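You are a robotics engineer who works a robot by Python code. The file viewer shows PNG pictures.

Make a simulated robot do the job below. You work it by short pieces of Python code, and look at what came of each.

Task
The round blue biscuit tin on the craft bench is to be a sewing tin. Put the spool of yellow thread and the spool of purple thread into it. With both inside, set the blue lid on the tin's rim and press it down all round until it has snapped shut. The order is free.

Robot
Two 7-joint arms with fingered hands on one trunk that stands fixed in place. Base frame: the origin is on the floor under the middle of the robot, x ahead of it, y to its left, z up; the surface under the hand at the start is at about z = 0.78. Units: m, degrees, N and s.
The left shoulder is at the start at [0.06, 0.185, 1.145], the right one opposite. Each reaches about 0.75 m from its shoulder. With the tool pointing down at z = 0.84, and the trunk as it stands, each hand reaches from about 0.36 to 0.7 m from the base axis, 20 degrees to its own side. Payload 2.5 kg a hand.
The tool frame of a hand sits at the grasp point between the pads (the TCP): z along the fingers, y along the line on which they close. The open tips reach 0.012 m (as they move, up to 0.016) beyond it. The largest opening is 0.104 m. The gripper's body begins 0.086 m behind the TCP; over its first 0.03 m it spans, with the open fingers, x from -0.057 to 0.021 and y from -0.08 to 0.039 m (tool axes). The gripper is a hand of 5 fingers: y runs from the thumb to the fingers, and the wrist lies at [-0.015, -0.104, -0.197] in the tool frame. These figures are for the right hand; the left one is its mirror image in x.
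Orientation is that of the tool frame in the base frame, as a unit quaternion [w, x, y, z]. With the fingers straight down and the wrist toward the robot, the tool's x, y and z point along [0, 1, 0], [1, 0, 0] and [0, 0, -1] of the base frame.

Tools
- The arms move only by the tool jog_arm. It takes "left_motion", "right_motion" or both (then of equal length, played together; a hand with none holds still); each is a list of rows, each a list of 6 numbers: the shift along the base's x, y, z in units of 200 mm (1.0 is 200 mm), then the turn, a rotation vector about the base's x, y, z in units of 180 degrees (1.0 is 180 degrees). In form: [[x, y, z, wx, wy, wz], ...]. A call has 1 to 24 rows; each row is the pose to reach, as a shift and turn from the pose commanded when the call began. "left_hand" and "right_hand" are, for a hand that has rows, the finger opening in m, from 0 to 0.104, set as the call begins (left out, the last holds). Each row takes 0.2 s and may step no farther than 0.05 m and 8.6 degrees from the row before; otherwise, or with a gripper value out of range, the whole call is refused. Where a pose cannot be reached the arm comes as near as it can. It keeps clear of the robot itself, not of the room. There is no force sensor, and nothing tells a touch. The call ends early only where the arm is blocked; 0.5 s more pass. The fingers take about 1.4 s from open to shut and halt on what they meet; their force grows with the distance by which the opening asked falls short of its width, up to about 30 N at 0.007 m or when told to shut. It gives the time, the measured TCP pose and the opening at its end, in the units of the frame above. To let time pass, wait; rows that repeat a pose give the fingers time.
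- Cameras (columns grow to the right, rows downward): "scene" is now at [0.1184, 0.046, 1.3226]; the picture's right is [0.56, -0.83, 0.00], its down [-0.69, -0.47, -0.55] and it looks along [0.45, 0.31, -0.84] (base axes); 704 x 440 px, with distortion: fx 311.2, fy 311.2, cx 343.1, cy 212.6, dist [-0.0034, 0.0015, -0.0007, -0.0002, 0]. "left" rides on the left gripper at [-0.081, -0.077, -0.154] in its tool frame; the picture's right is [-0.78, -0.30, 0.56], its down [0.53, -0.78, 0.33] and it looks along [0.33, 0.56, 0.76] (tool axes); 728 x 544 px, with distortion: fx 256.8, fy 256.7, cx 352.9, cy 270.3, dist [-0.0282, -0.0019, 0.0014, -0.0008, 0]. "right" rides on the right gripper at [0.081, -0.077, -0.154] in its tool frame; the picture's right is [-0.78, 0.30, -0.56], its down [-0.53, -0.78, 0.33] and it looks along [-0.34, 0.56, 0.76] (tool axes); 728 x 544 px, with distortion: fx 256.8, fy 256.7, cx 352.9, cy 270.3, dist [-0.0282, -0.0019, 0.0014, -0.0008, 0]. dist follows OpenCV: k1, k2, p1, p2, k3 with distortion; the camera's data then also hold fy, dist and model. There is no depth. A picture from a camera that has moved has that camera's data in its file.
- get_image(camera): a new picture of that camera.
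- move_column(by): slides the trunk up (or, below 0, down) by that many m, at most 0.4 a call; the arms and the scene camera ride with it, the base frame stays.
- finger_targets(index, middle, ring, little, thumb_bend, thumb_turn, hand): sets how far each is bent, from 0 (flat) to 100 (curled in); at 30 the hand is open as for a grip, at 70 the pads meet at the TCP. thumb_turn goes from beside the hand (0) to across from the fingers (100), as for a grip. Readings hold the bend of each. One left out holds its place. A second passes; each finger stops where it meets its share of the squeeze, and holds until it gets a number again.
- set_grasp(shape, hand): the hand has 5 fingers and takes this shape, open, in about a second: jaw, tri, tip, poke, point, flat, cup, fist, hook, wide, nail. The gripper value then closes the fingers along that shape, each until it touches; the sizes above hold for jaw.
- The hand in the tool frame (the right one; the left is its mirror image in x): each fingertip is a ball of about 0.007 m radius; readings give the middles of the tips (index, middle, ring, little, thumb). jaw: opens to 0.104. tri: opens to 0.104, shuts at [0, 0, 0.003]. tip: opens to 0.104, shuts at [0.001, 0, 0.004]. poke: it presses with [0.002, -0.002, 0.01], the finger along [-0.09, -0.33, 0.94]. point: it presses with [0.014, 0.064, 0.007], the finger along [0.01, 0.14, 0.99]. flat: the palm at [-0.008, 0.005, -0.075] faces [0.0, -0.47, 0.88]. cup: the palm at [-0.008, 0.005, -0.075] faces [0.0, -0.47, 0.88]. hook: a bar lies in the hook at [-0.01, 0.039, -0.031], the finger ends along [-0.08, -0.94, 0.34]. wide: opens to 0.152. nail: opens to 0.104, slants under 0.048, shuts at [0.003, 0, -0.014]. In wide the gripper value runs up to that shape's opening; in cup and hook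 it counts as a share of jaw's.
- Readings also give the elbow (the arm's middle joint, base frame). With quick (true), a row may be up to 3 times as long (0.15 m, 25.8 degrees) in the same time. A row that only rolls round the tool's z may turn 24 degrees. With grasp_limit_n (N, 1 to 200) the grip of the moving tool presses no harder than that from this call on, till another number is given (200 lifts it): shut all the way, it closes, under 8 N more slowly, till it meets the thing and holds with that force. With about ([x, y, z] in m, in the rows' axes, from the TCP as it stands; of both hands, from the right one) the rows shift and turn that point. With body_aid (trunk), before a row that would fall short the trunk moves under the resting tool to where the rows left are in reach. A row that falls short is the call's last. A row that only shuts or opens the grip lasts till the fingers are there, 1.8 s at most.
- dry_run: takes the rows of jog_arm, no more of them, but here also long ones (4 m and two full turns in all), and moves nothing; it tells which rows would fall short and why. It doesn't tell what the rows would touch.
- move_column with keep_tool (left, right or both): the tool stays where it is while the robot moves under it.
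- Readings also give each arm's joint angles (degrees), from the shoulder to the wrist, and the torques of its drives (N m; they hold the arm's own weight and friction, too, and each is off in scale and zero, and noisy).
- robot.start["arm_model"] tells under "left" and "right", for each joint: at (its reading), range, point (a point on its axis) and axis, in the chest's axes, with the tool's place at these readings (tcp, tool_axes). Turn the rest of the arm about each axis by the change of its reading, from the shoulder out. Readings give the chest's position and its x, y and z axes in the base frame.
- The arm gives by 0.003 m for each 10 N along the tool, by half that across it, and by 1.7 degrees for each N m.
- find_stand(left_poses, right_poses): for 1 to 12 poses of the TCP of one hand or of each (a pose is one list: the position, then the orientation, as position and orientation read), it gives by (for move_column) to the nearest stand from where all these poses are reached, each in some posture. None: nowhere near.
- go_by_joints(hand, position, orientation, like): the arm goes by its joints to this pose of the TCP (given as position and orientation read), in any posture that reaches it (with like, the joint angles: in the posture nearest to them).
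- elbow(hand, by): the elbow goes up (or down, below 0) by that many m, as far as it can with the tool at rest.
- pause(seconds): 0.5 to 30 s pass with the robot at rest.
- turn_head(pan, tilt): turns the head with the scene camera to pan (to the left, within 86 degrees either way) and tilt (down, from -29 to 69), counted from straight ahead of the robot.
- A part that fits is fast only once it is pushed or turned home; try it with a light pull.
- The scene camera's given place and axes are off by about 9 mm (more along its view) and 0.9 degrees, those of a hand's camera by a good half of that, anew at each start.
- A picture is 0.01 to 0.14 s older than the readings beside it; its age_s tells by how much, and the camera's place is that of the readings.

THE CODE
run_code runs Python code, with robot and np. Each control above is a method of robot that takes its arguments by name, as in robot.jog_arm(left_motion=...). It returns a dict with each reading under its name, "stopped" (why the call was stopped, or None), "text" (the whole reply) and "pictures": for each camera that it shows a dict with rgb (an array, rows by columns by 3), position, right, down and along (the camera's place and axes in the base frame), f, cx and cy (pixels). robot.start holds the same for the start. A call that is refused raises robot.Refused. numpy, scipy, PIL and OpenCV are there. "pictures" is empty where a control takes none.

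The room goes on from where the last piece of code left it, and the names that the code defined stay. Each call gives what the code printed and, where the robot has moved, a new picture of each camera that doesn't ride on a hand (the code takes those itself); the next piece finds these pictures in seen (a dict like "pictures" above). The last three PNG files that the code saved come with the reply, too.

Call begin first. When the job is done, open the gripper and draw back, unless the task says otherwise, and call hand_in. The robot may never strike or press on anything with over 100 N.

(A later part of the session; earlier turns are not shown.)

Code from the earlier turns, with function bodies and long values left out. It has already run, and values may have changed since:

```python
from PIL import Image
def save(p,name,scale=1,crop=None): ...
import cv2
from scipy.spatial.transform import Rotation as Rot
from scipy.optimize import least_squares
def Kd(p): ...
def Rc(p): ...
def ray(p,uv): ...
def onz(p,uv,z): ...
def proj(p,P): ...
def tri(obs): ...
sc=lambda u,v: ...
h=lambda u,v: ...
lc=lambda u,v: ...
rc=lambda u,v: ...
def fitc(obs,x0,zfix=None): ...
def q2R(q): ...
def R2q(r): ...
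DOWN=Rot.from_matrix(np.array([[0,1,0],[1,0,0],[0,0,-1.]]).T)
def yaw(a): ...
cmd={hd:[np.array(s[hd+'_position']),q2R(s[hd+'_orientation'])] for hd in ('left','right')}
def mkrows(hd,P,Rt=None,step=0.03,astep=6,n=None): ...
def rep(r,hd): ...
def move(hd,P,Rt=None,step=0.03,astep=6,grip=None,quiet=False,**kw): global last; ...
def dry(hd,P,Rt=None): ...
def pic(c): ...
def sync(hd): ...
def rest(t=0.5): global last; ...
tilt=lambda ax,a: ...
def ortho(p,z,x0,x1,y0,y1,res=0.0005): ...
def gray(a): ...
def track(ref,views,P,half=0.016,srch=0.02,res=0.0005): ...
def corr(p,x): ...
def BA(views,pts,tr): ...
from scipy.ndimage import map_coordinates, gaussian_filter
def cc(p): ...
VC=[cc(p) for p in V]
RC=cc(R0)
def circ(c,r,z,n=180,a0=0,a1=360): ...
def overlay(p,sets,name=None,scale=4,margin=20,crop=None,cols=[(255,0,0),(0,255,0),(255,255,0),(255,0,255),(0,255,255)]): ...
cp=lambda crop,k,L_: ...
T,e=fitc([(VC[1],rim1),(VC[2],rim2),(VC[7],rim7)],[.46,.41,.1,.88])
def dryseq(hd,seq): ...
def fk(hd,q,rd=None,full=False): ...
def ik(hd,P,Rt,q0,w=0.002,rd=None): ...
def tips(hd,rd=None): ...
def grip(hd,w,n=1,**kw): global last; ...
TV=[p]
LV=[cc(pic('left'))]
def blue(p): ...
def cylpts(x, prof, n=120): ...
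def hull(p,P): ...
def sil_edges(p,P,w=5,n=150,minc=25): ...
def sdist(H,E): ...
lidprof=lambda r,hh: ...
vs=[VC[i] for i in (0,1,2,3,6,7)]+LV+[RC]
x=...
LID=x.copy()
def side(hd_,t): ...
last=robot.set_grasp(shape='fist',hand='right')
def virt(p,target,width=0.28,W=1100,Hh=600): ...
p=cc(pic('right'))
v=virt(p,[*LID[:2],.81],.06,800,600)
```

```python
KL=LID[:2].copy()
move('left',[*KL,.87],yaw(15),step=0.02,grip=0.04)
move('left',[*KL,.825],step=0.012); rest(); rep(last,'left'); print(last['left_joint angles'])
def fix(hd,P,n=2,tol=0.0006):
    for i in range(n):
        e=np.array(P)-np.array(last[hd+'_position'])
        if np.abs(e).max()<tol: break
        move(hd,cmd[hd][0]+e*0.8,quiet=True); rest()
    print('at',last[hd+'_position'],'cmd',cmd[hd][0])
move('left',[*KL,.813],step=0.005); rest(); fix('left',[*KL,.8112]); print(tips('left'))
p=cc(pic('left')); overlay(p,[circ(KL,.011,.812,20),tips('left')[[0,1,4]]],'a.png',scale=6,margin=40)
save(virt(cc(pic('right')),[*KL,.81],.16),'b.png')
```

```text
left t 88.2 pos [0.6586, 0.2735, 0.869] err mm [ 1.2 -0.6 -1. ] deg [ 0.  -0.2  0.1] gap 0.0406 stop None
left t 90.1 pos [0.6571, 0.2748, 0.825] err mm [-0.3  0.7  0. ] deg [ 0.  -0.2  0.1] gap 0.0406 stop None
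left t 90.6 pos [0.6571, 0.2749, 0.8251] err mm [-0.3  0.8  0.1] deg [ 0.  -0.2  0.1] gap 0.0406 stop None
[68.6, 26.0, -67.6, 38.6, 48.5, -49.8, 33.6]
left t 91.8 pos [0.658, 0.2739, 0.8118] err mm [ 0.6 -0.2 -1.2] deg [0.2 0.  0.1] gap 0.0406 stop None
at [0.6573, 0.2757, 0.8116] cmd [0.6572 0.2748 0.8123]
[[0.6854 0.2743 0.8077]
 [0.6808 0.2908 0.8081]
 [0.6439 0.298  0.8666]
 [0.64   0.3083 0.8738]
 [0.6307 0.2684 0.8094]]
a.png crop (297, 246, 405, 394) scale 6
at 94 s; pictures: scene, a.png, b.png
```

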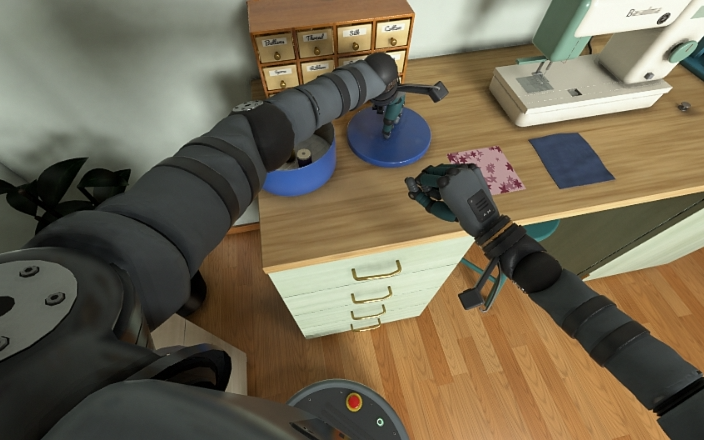

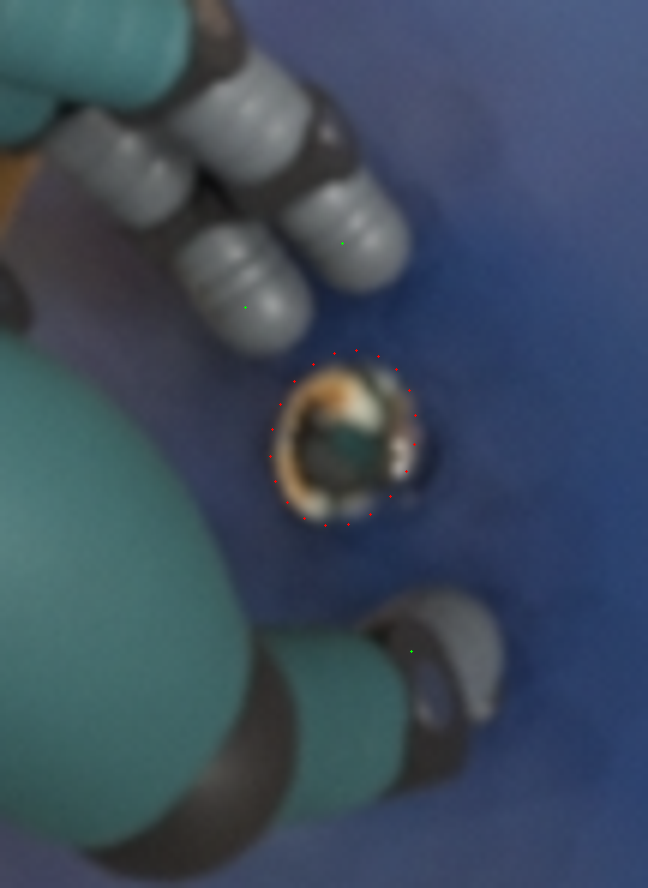

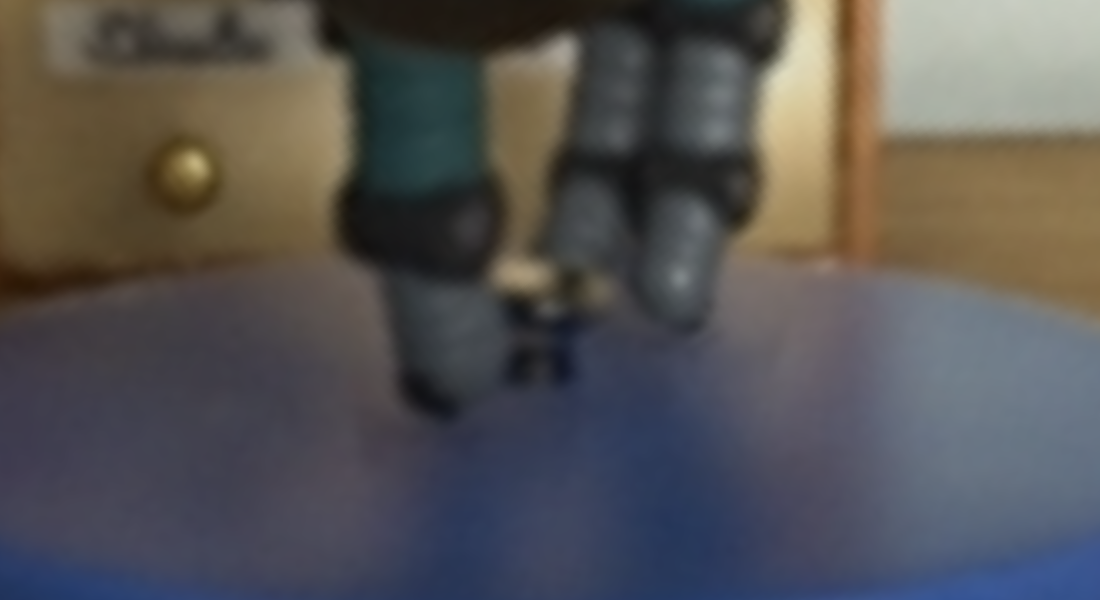

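```python
move('left',cmd['left'][0]+[0,-.0005,-.0012],quiet=True); rest(); rep(last,'left')
grip('left',0.0,grasp_limit_n=15); rest(); rep(last,'left'); print(last['left_fingertips']); G0=dict(last)
LG0=cc(pic('left'))
move('left',cmd['left'][0]+[0,0,.022],step=0.005); rest(); print(last['left_fingertips'],last['left_finger_gap'])
p=cc(pic('left')); save(p,'a.png',1.5)
save(virt(cc(pic('right')),[*KL,.82],.24),'b.png')
```

```text
left t 95.3 pos [0.6567, 0.2732, 0.8107] err mm [-0.5 -1.1 -0.4] deg [ 0.  -0.2  0.1] gap 0.0406 stop None
left t 97.0 pos [0.6565, 0.2739, 0.8099] err mm [-0.7 -0.4 -1.2] deg [0.  0.  0.1] gap 0.0135 stop None
left t 97.5 pos [0.6566, 0.2737, 0.81] err mm [-0.6 -0.6 -1.1] deg [ 0.  -0.2  0.1] gap 0.0111 stop None
[[-0.0092, 0.0078, 0.0045], [0.0083, 0.012, 0.0034], [0.0257, -0.0072, -0.0626], [0.036, -0.0082, -0.067], [-0.0008, -0.0164, 0.0025]]
left t 98.9 pos [0.6576, 0.2738, 0.8341] err mm [ 0.4 -0.5  1. ] deg [ 0.  -0.2  0.1] gap 0.0108 stop None
[[-0.0091, 0.0081, 0.0033], [0.0089, 0.0111, 0.0037], [0.0257, -0.0052, -0.0657], [0.0373, -0.0053, -0.0708], [-0.001, -0.016, 0.0028]] 0.0105
at 99 s; pictures: scene, a.png, b.png
```

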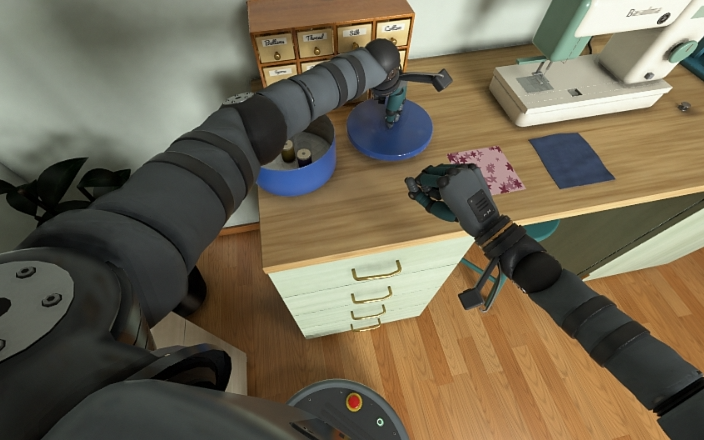

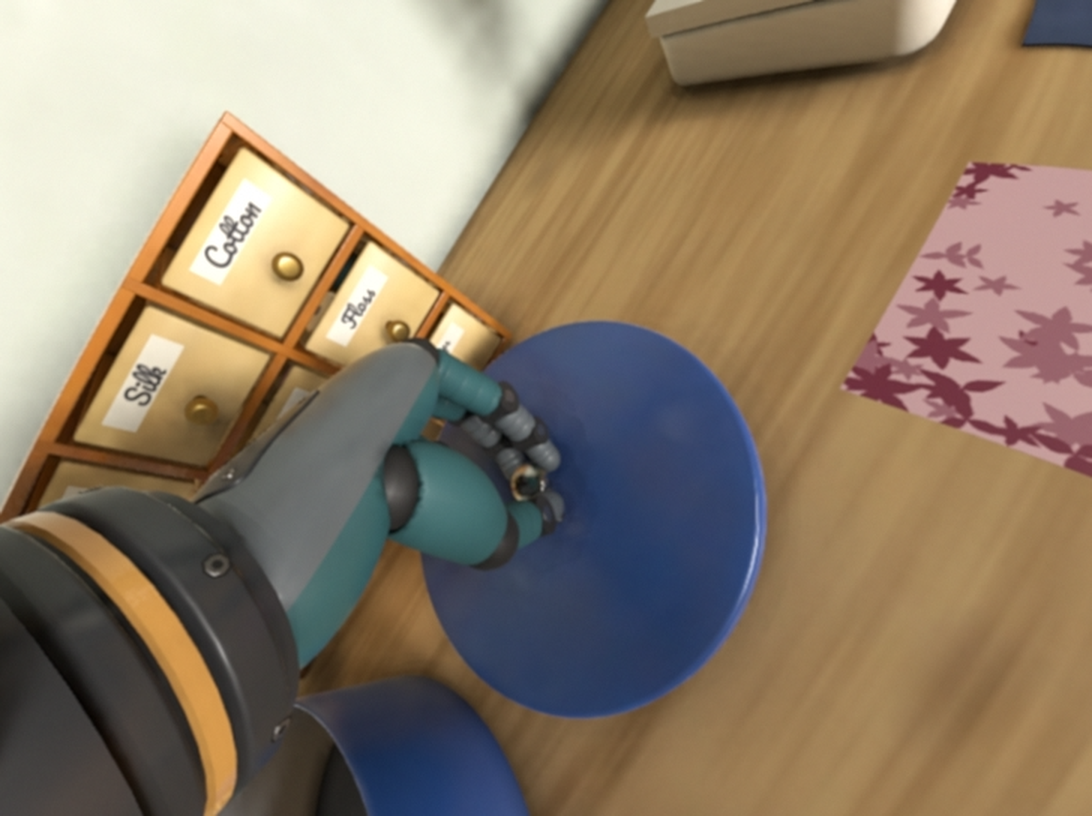

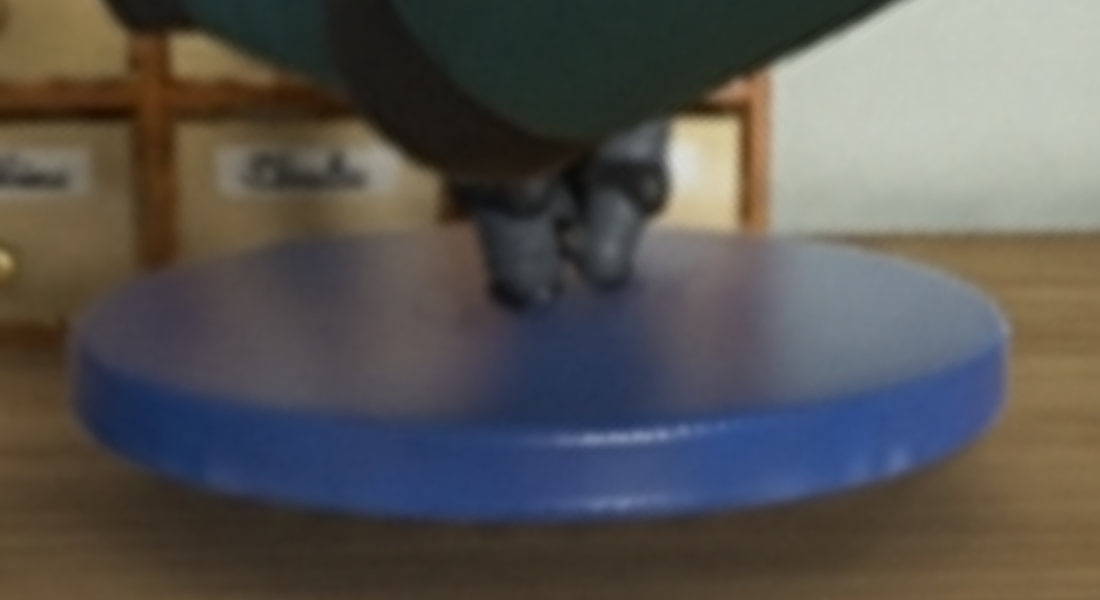

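```python
def fitlid(ps,x0,rr=None,free=(0,1,2,3,4),w=5,filt=None):
    rr=rr or LID[2]; x=np.array(x0,float); free=list(free); prof=lidprof(rr,LID[3])
    for it in range(3):
        Es=[sil_edges(p,cylpts(x,prof),w=w if it==0 else 3) for p in ps]
        def res(y):
            z=x.copy(); z[free]=x[free]+y
            return np.concatenate([sdist(hull(p,cylpts(z,prof)),E) for p,E in zip(ps,Es) if len(E)])
        def jac(y): return np.array([(res(y+1e-4*e)-res(y-1e-4*e))/2e-4 for e in np.eye(len(free))]).T
        r=least_squares(res,np.zeros(len(free)),jac=jac,loss='soft_l1',f_scale=.4); x[free]+=r.x
    print('lid',x[:3],'tilt deg',np.degrees(x[3:]),[len(E) for E in Es],np.percentile(np.abs(r.fun),[50,90]))
    return x
x=fitlid([LG0],[*KL,.781,0,0],w=8); print(G0['left_position'])
x=fitlid([LG0],[*KL,.781,0,0],free=(0,1),w=8)
x=fitlid([p],[*KL,.805,0,0],w=8); print(last['left_position'])
x=fitlid([p],x*[1,1,1,0,0],free=(0,1,2))
# tin rim ridge fit
def ridge_pts(p,Tt,w=3.5):
    P=circ(Tt,Tt[2],Tt[3],180); uv=proj(p,P); uo=proj(p,circ(Tt,Tt[2]+.001,Tt[3],180)); tn=np.roll(uv,-1,0)-np.roll(uv,1,0); N=np.c_[tn[:,1],-tn[:,0]]; N/=np.linalg.norm(N,axis=1)[:,None]; N*=np.sign(np.sum(N*(uo-uv),1))[:,None]
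    B=blue(p); d=np.arange(-w,w+.01,.25); out=[]
    for q,nn in zip(uv,N):
        xy=q+d[:,None]*nn
        if xy.min()<1 or xy[:,0].max()>726 or xy[:,1].max()>542: continue
        v=map_coordinates(B,[xy[:,1],xy[:,0]],order=3); k=v.argmax()
        if 2<k<len(d)-3 and v[k]-v[0]>12 and v[k]-v[-1]>12: out.append(q+nn*d[k])
    return out
obs=[(q,ridge_pts(q,T)) for q in TV+[VC[8],VC[2],VC[1],VC[3]]]; print([len(o[1]) for o in obs])
for sel in (obs,obs[:3]):
    def res(x): return np.concatenate([[np.linalg.norm(onz(q,uv,x[3])[:2]-x[:2])-x[2] for uv in pts_] for q,pts_ in sel if len(pts_)])
    r=least_squares(res,T,loss='soft_l1',f_scale=.0003); print(r.x,np.percentile(np.abs(r.fun),[50,90]))
for q,pts_ in obs[:4]: print(fitc([(q,pts_)],T,T[3]))
```

```text
lid [0.6541 0.2749 0.7787] tilt deg [-0.2308 -0.2344] [114] [0.058  0.1755]
[0.6566, 0.2737, 0.81]
lid [0.6542 0.2747 0.781 ] tilt deg [0. 0.] [86] [0.3192 0.8961]
lid [0.6577 0.2747 0.8025] tilt deg [-0.043  -0.8632] [112] [0.065  0.1844]
[0.6575, 0.2738, 0.8338]
lid [0.6579 0.2745 0.8027] tilt deg [-0. -0.] [111] [0.1816 0.474 ]
[36, 14, 42, 22, 30, 13, 0]
[0.4678 0.4154 0.0981 0.8626] [0.0003 0.001 ]
[0.4662 0.414  0.0962 0.866 ] [0.0002 0.0006]
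(array([0.4659, 0.4142, 0.0961]), np.float64(0.00037436306421557985))
(array([0.4654, 0.415 , 0.0977]), np.float64(7.887128023832679e-05))
(array([0.4653, 0.4141, 0.0955]), np.float64(0.0007258738570201234))
(array([0.4663, 0.414 , 0.0966]), np.float64(0.0008588832393104512))
at 99 s; pictures: none, as the robot has not moved
```

```python
move('left',[*KL,.915],step=0.012)
move('right',[.46,.16,.845],side(70,55),step=0.02); rest(); RT=cc(pic('right')); ST=cc(pic('scene'))
TC=np.array([.466,.4143])
move('left',[*TC,.915],yaw(5),step=0.015); rest(); print(last['left_fingertips'],last['left_joint angles'])
pl=cc(pic('left')); pr=cc(pic('right')); ps=cc(pic('scene'))
x=fitlid([pl],[*TC,.884,0,0],w=8)
save(pl,'a.png',1.5); save(virt(pr,[*TC,.85],.26),'b.png'); save(virt(ps,[*TC,.85],.3,900,800),'c.png')
```

```text
left t 101.3 pos [0.6567, 0.2728, 0.9157] err mm [-0.7 -1.3  0.7] deg [-0.1  0.1  0.1] gap 0.0111 stop None
right t 103.2 pos [0.4584, 0.1579, 0.8453] err mm [-1.6 -2.1  0.3] deg [0.  0.  0.3] gap 0.0 stop None
left t 107.9 pos [0.4671, 0.4138, 0.9155] err mm [ 1.1 -0.5  0.5] deg [-0.1  0.1 -0.1] gap 0.0103 stop None
[[-0.0093, 0.0082, 0.0039], [0.0078, 0.011, 0.0048], [0.0257, -0.0052, -0.0657], [0.0373, -0.0053, -0.0708], [-0.0006, -0.0163, 0.0035]] [60.5, 83.9, -64.5, 96.6, 73.4, -51.4, 22.1]
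lid [0.4651 0.4158 0.8844] tilt deg [ 0.4132 -0.6557] [101] [0.1361 0.365 ]
at 108 s; pictures: scene, a.png, b.png, c.png
```

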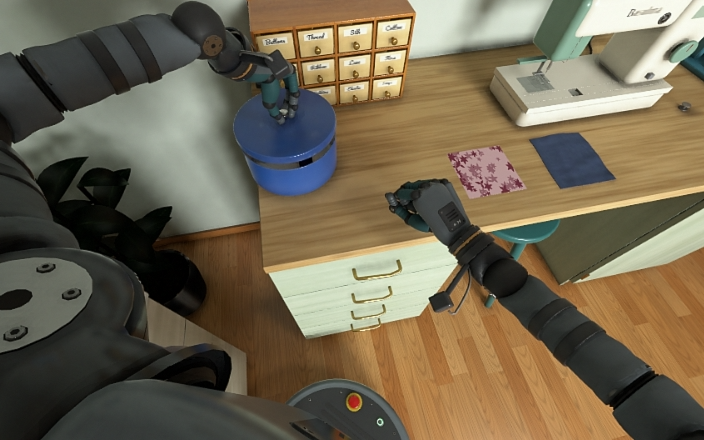

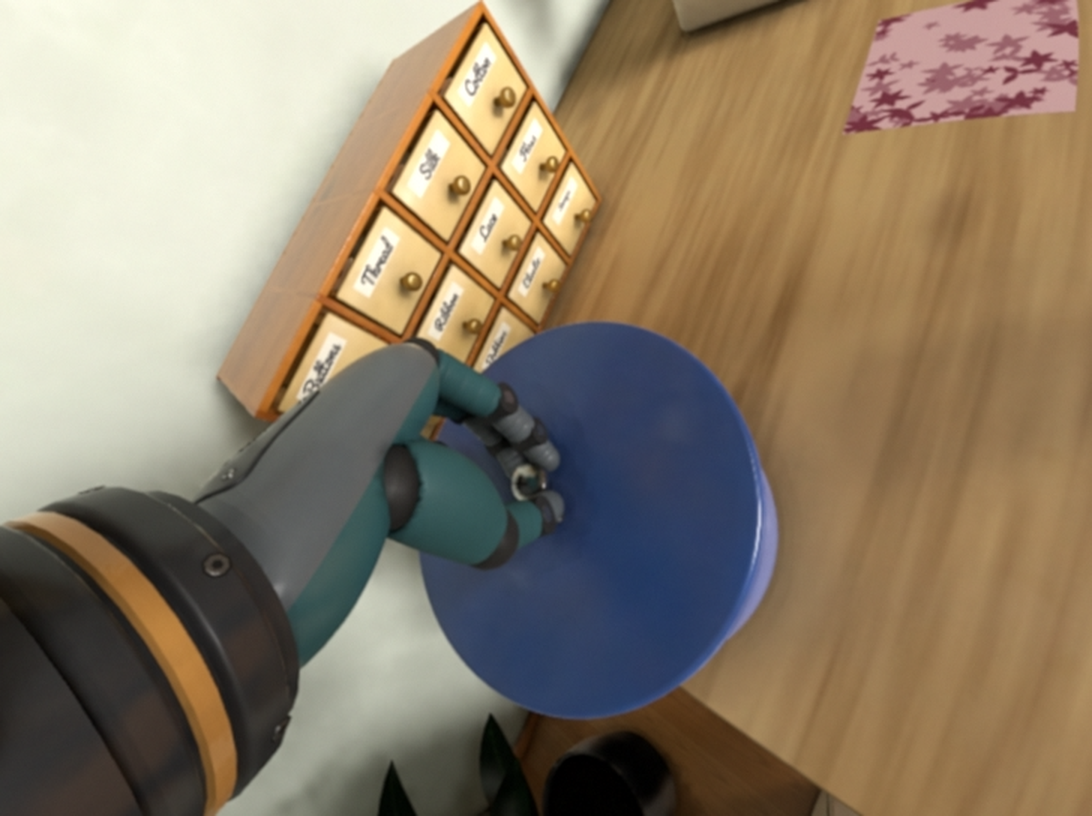

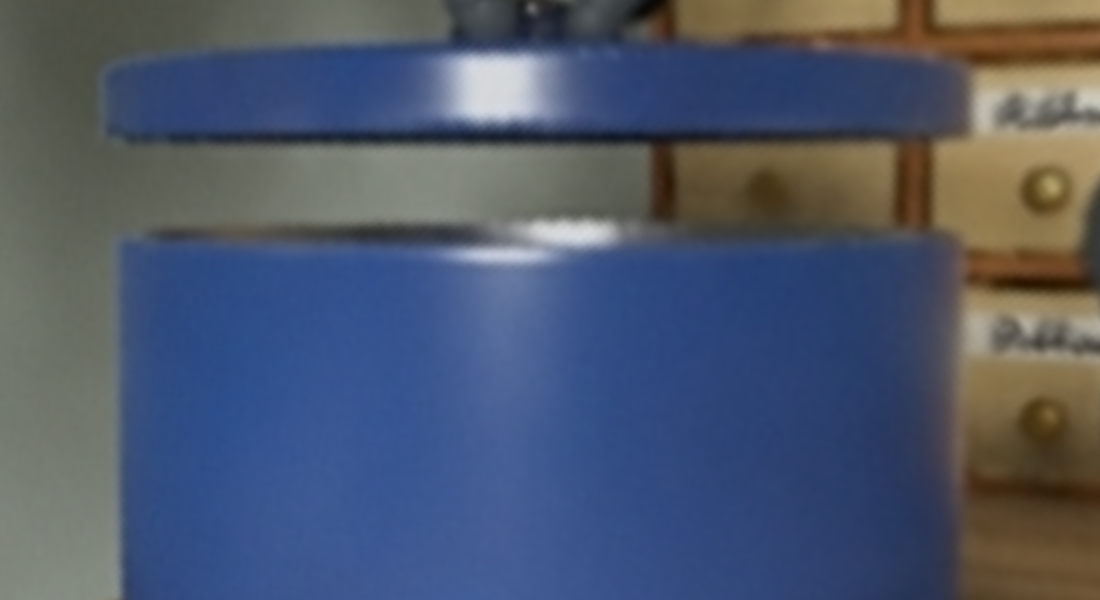

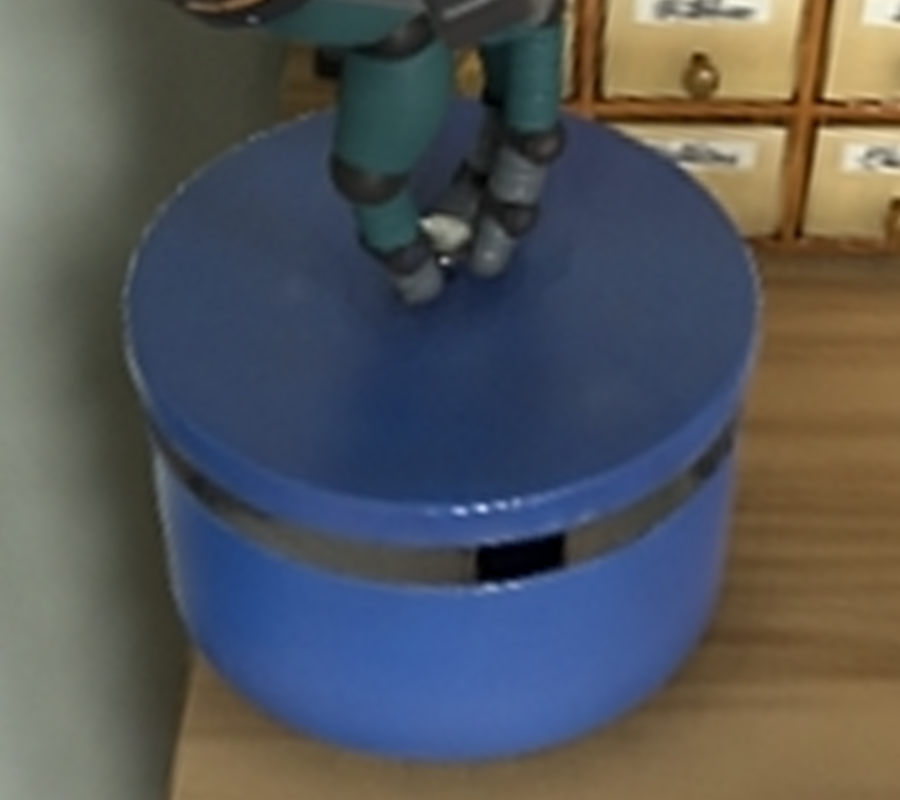

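```python
def edges_row(v,y0,y1):
    a=v['rgb'][y0:y1].astype(float).mean(0); b=a[:,2]-(a[:,0]+a[:,1])/2; out=[]
    W=len(b); ins=np.where(b>22)[0]; l,r_=ins.min(),ins.max()
    for e in (l,r_):
        g=np.linalg.norm(np.gradient(gaussian_filter(a,(2,0)),axis=0),axis=1); lo=max(0,e-28); k=lo+g[lo:e+28].argmax(); out.append(k)
    return out,(out[0]+out[1])/2,out[1]-out[0]
def look(tag=''):
    global pl,pr,ps,vr,vs_
    pl=cc(pic('left')); pr=cc(pic('right')); ps=cc(pic('scene'))
    vr=virt(pr,[*TC,.85],.26); vs_=virt(ps,[*TC,.85],.26,1000,900)
    save(vr,'b.png'); save(vs_,'c.png')
move('left',cmd['left'][0]+[0.0003,-.0003,-.0195],step=0.004); rest(); rep(last,'left')
look(); x=fitlid([pl],[*TC,.866,0,0],w=8)
print(edges_row(vr,170,200),edges_row(vr,255,290))
```

```text
left t 109.6 pos [0.4665, 0.4135, 0.8955] err mm [ 0.2 -0.5 -0. ] deg [ 0.   0.  -0.1] gap 0.01 stop None
left t 110.1 pos [0.4664, 0.4134, 0.8957] err mm [ 0.1 -0.6  0.2] deg [ 0.   0.  -0.1] gap 0.0101 stop None
lid [0.4636 0.4146 0.8636] tilt deg [ 0.6347 -0.7369] [104] [0.1109 0.4002]
([np.int64(104), np.int64(959)], np.float64(531.5), np.int64(855)) ([np.int64(119), np.int64(964)], np.float64(541.5), np.int64(845))
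at 110 s; pictures: scene, b.png, c.png
```

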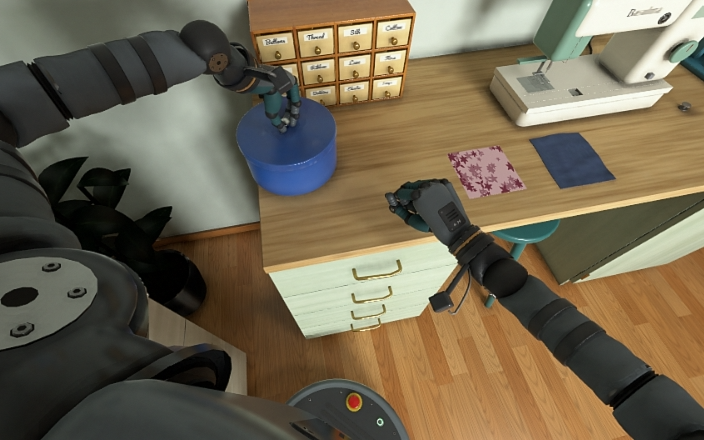

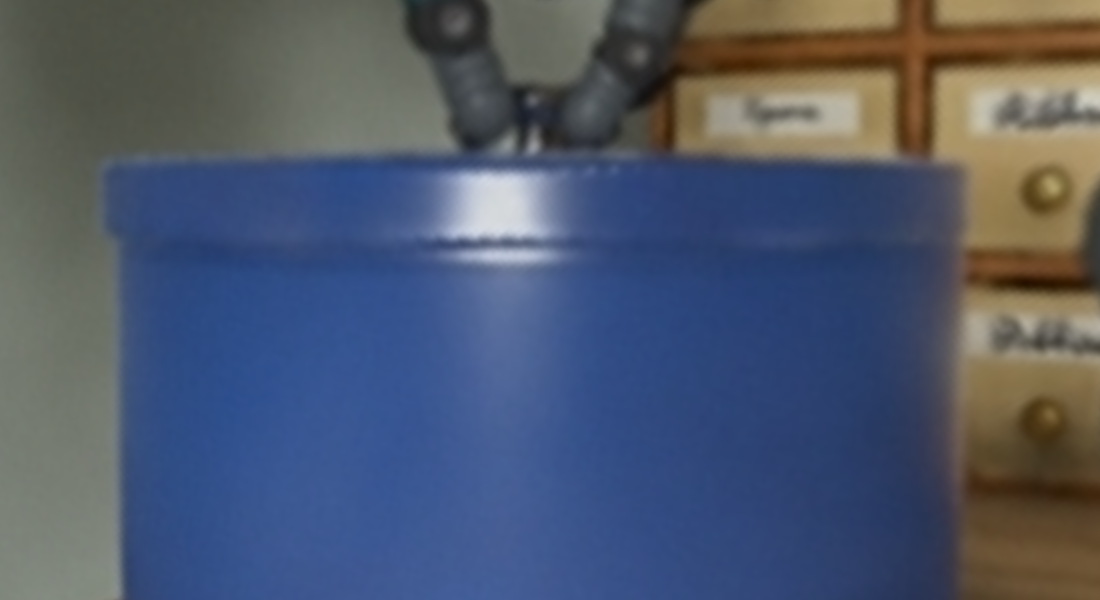

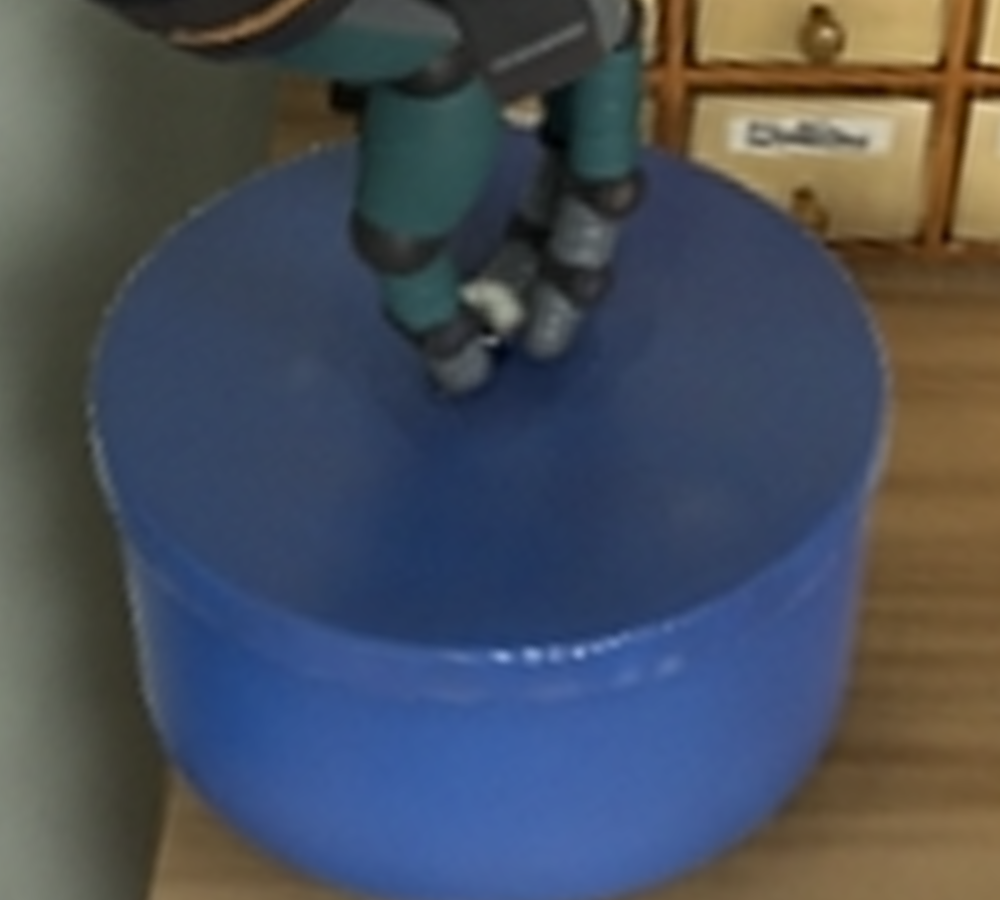

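```python
move('left',cmd['left'][0]+[0,0,.002],quiet=True)
move('left',cmd['left'][0]+[0.0016,-.0006,0],quiet=True); rest(); rep(last,'left')
look(); x=fitlid([pl],[*TC,.866,0,0],w=8)
print(edges_row(vr,170,200),edges_row(vr,255,290))
a=virt(pr,[*TC,.865],.23,2400,500)['rgb']; Image.fromarray(np.hstack([a[:,:500],a[:,-500:]])).save('a.png')
```

```text
left t 111.8 pos [0.4677, 0.4139, 0.8964] err mm [-0.2  0.5 -1.1] deg [ 0.   0.  -0.1] gap 0.0102 stop None
lid [0.4661 0.4152 0.8673] tilt deg [ 1.8933 -0.5317] [98] [0.117  0.3197]
([np.int64(112), np.int64(963)], np.float64(537.5), np.int64(851)) ([np.int64(119), np.int64(963)], np.float64(541.0), np.int64(844))
at 112 s; pictures: scene, b.png, c.png, a.png
```

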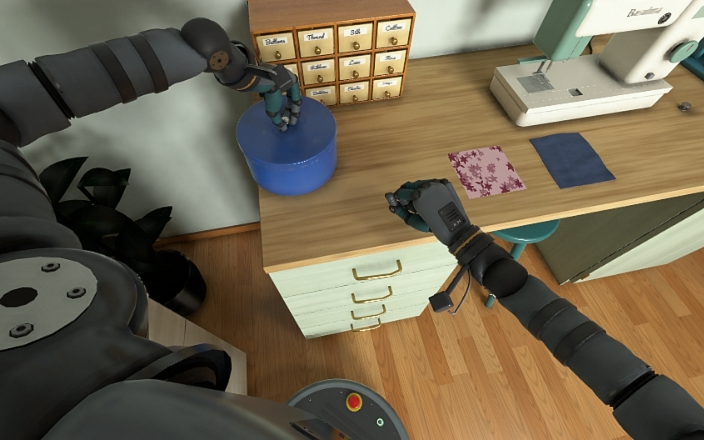

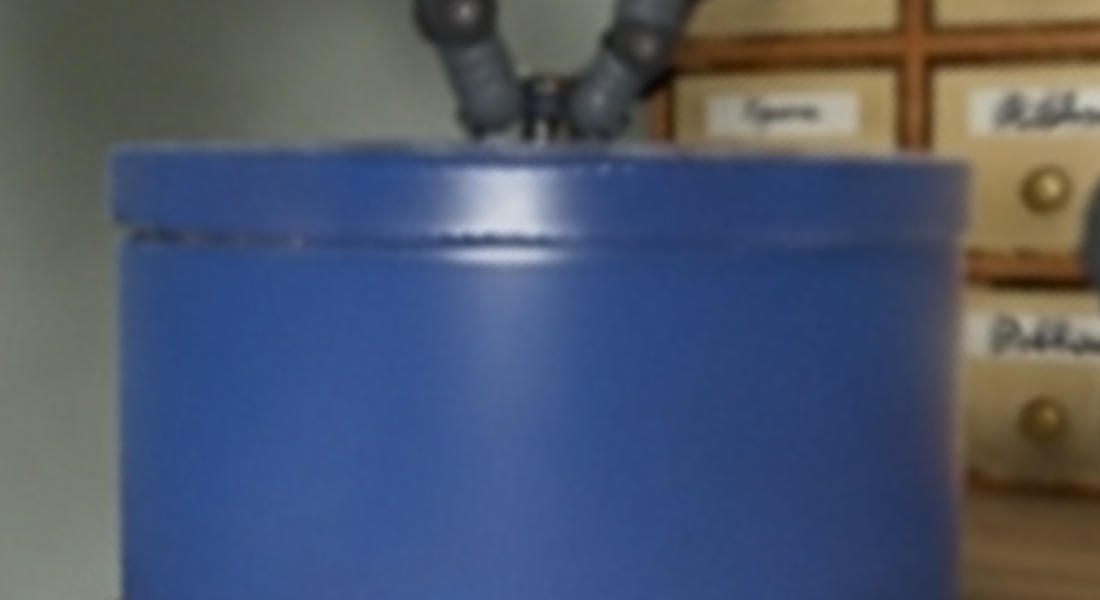

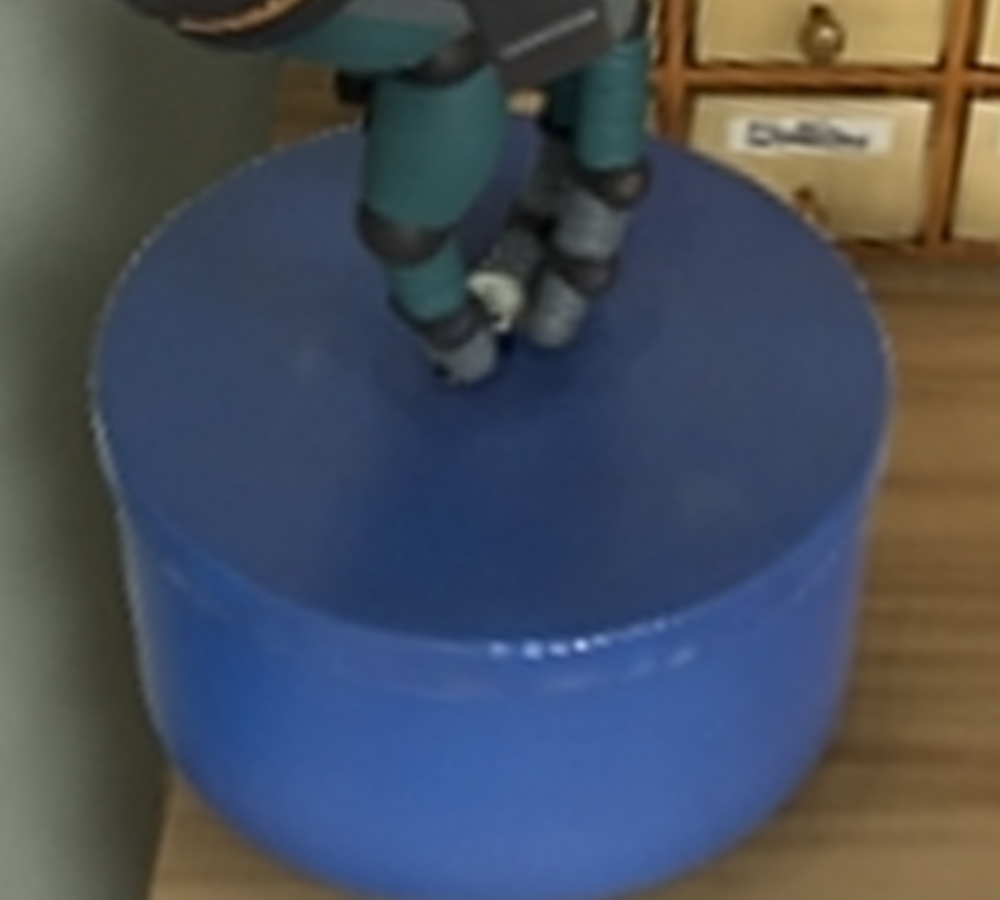

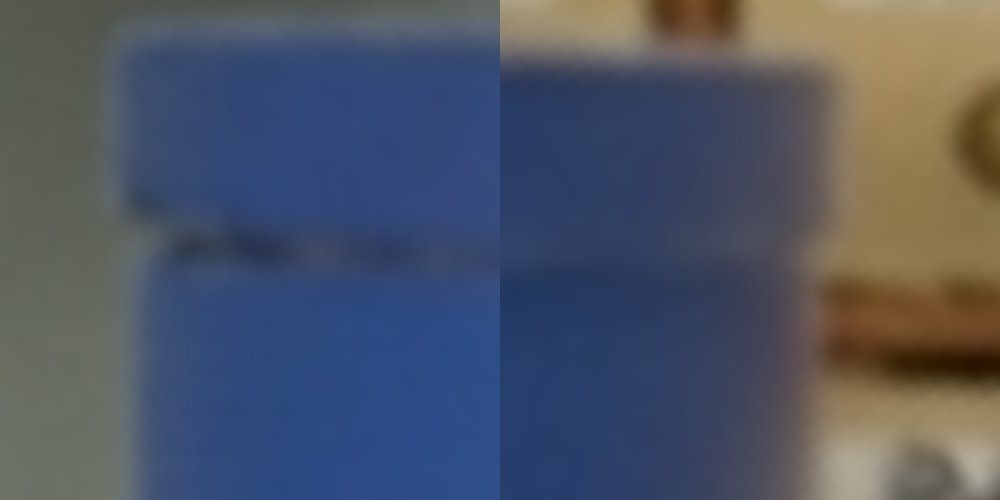

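```python
move('left',cmd['left'][0]+[0.0,-.0005,-.003],step=0.001,quiet=True); rest(); rep(last,'left')
look(); x=fitlid([pl],[*TC,.864,0,0],w=8); x=fitlid([pl],x*[1,1,1,0,0],free=(0,1,2))
print(edges_row(vr,185,215),edges_row(vr,265,290))
def sides(name='a.png'):
    a=virt(pr,[*TC,.865],.23,2400,500)['rgb']; Image.fromarray(np.hstack([a[:,:500],a[:,-500:]])).save(name)
sides()
```

```text
left t 113.6 pos [0.4679, 0.4126, 0.8938] err mm [-0.  -0.3 -0.7] deg [ 0.   0.  -0.1] gap 0.01 stop None
lid [0.4667 0.4149 0.8626] tilt deg [2.6143 0.039 ] [97] [0.1047 0.3254]
lid [0.4665 0.4151 0.8631] tilt deg [0. 0.] [78] [0.3888 0.7745]
([np.int64(113), np.int64(956)], np.float64(534.5), np.int64(843)) ([np.int64(120), np.int64(953)], np.float64(536.5), np.int64(833))
at 114 s; pictures: scene, b.png, c.png, a.png
```

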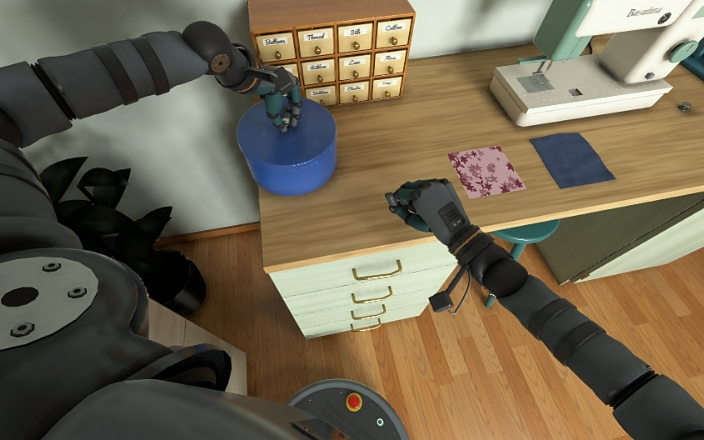

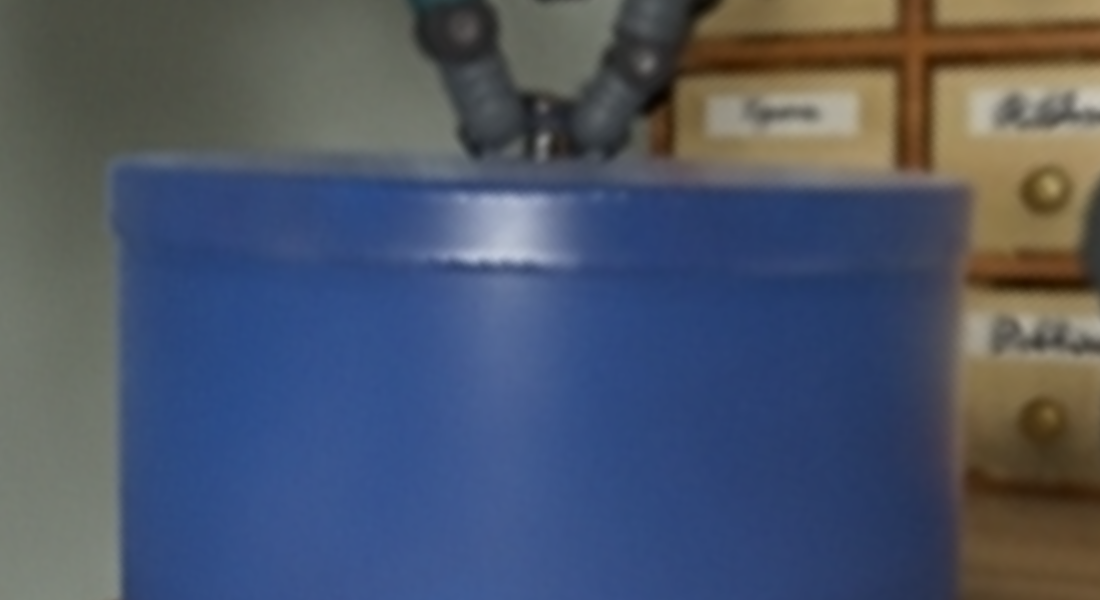

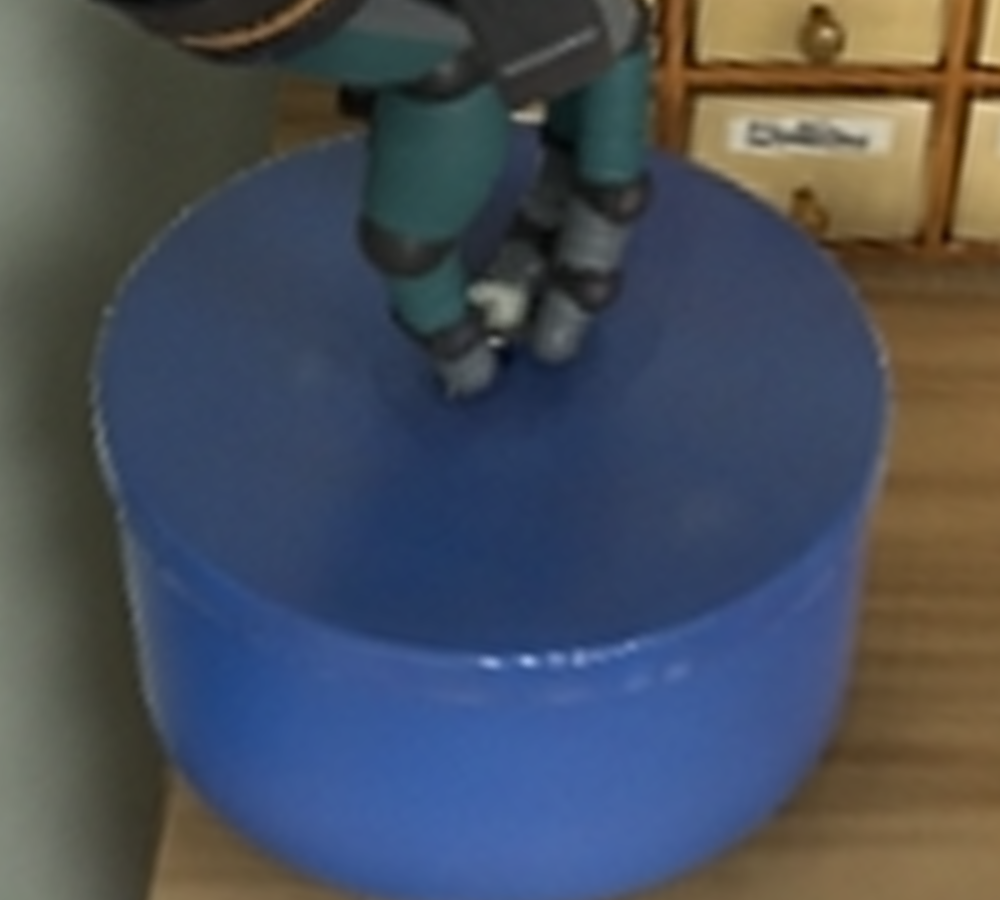

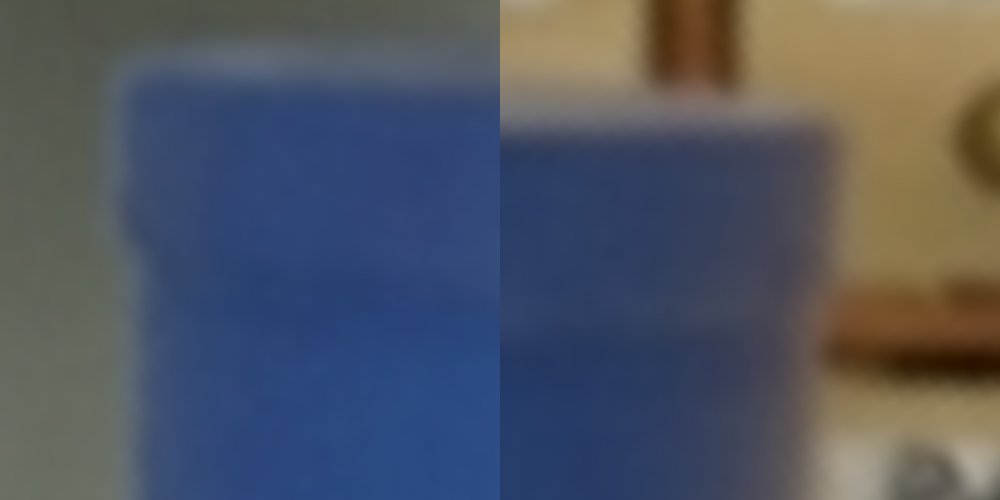

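```python
def rot_about(hd,ctr,rv,shift=(0,0,0),**kw):
    Q=Rot.from_rotvec(np.radians(rv)); p0,r0=cmd[hd]
    return move(hd,np.array(ctr)+Q.apply(p0-np.array(ctr))+np.array(shift),Q*r0,**kw)
rot_about('left',x[:3],[-2.3,0,0],[0,0,-.001],astep=.6,quiet=True); rest(); rep(last,'left')
look(); x=fitlid([pl],[*TC,.862,0,0],w=8); sides()
```

```text
left t 115.1 pos [0.4676, 0.4141, 0.8934] err mm [-0.3 -0.1 -0.2] deg [0.  0.2 0. ] gap 0.01 stop None
lid [0.4652 0.4155 0.8621] tilt deg [0.4406 0.1844] [102] [0.1207 0.3963]
at 115 s; pictures: scene, b.png, c.png, a.png
```

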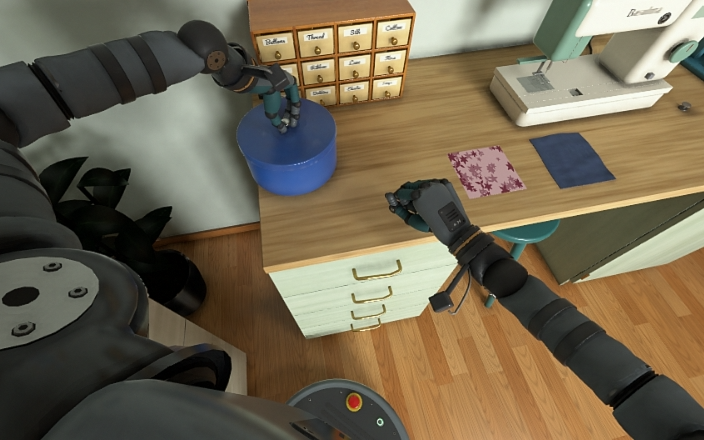

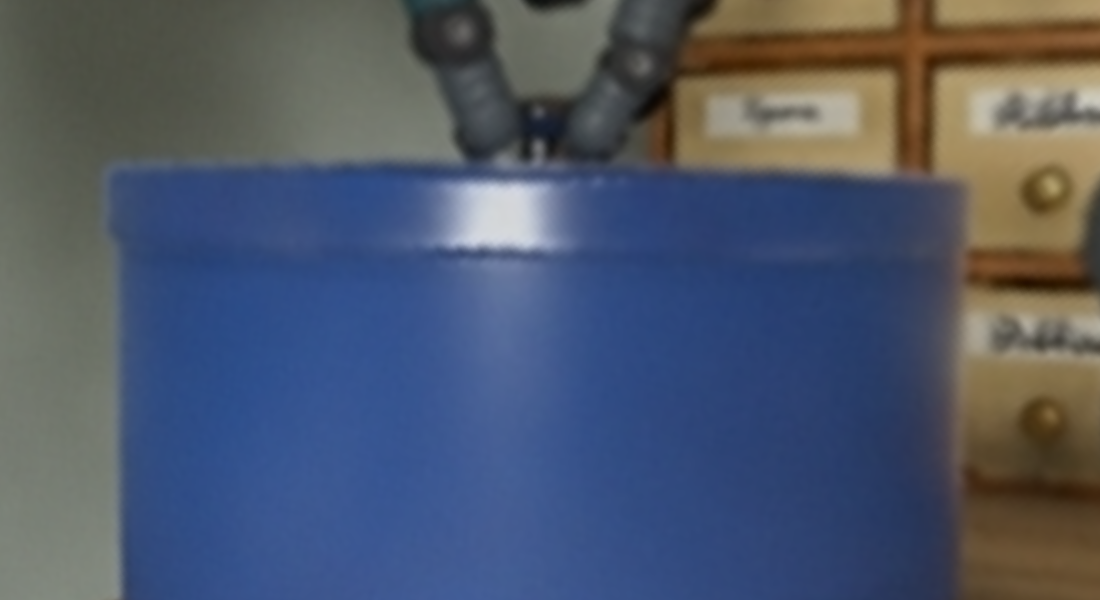

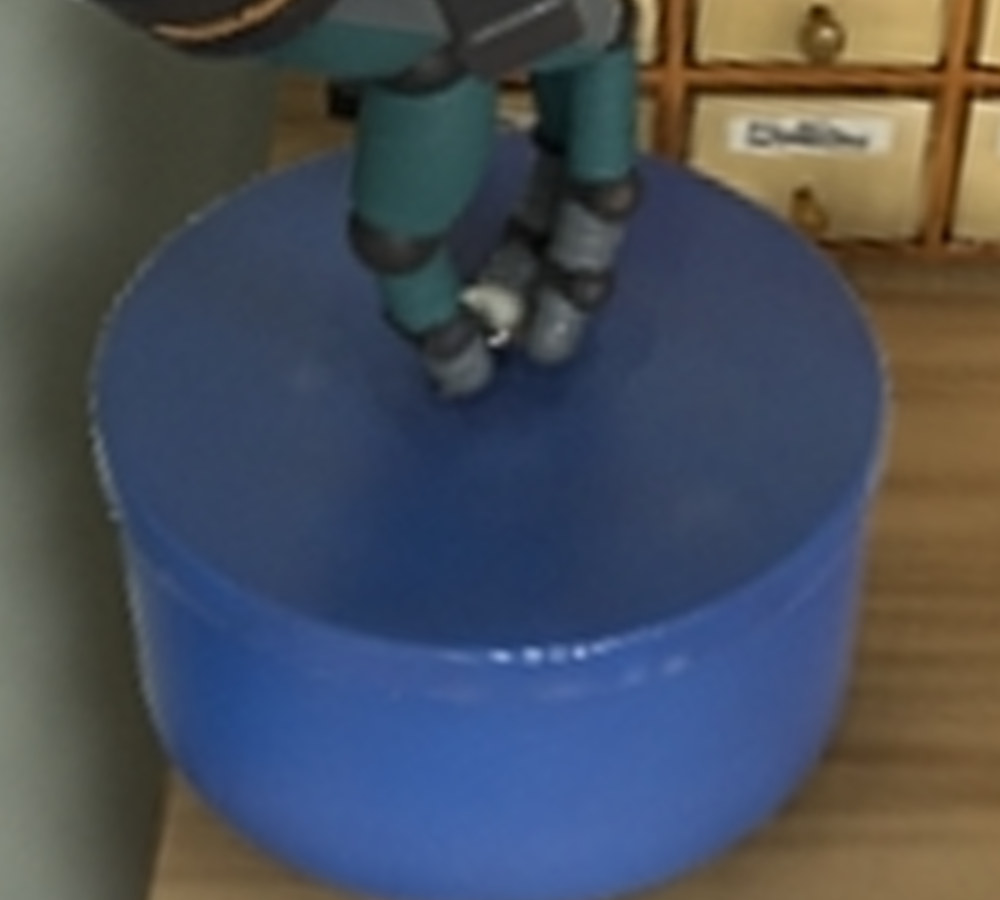

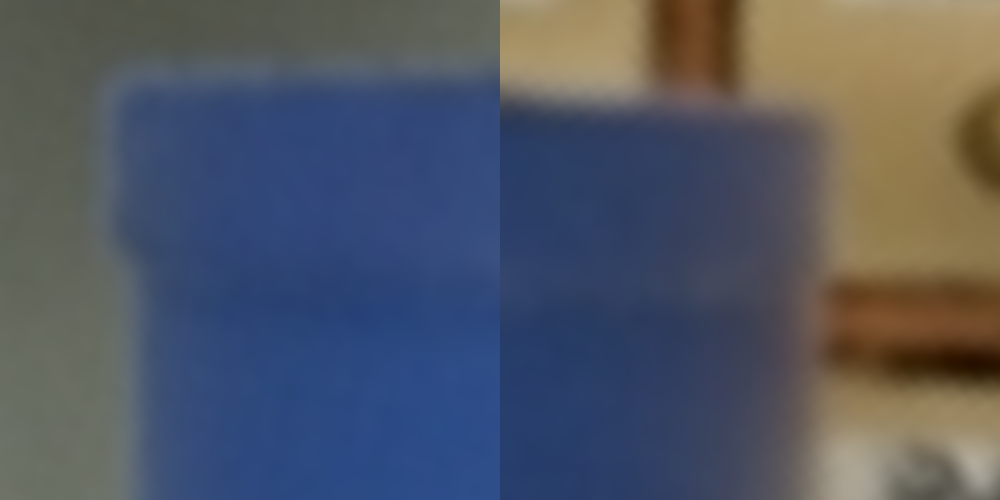

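```python
rot_about('left',x[:3],[-.3,-.7,0],[0.0005,0,-.003],step=.001,quiet=True); rest(); rep(last,'left'); print(last['left_fingertips'])
look(); x=fitlid([pl],[*TC,.86,0,0],w=8); sides()
```

```text
left t 116.4 pos [0.4684, 0.4147, 0.8914] err mm [0.4 0.4 0.8] deg [ 0.1  0.3 -0. ] gap 0.0095 stop None
[[-0.0103, 0.0086, 0.0034], [0.0081, 0.011, 0.0029], [0.0257, -0.0052, -0.0657], [0.0373, -0.0053, -0.0708], [-0.0004, -0.0152, 0.0034]]
lid [0.4657 0.4151 0.8596] tilt deg [ 0.0576 -0.5811] [108] [0.1255 0.3942]
at 116 s; pictures: scene, b.png, c.png, a.png
```

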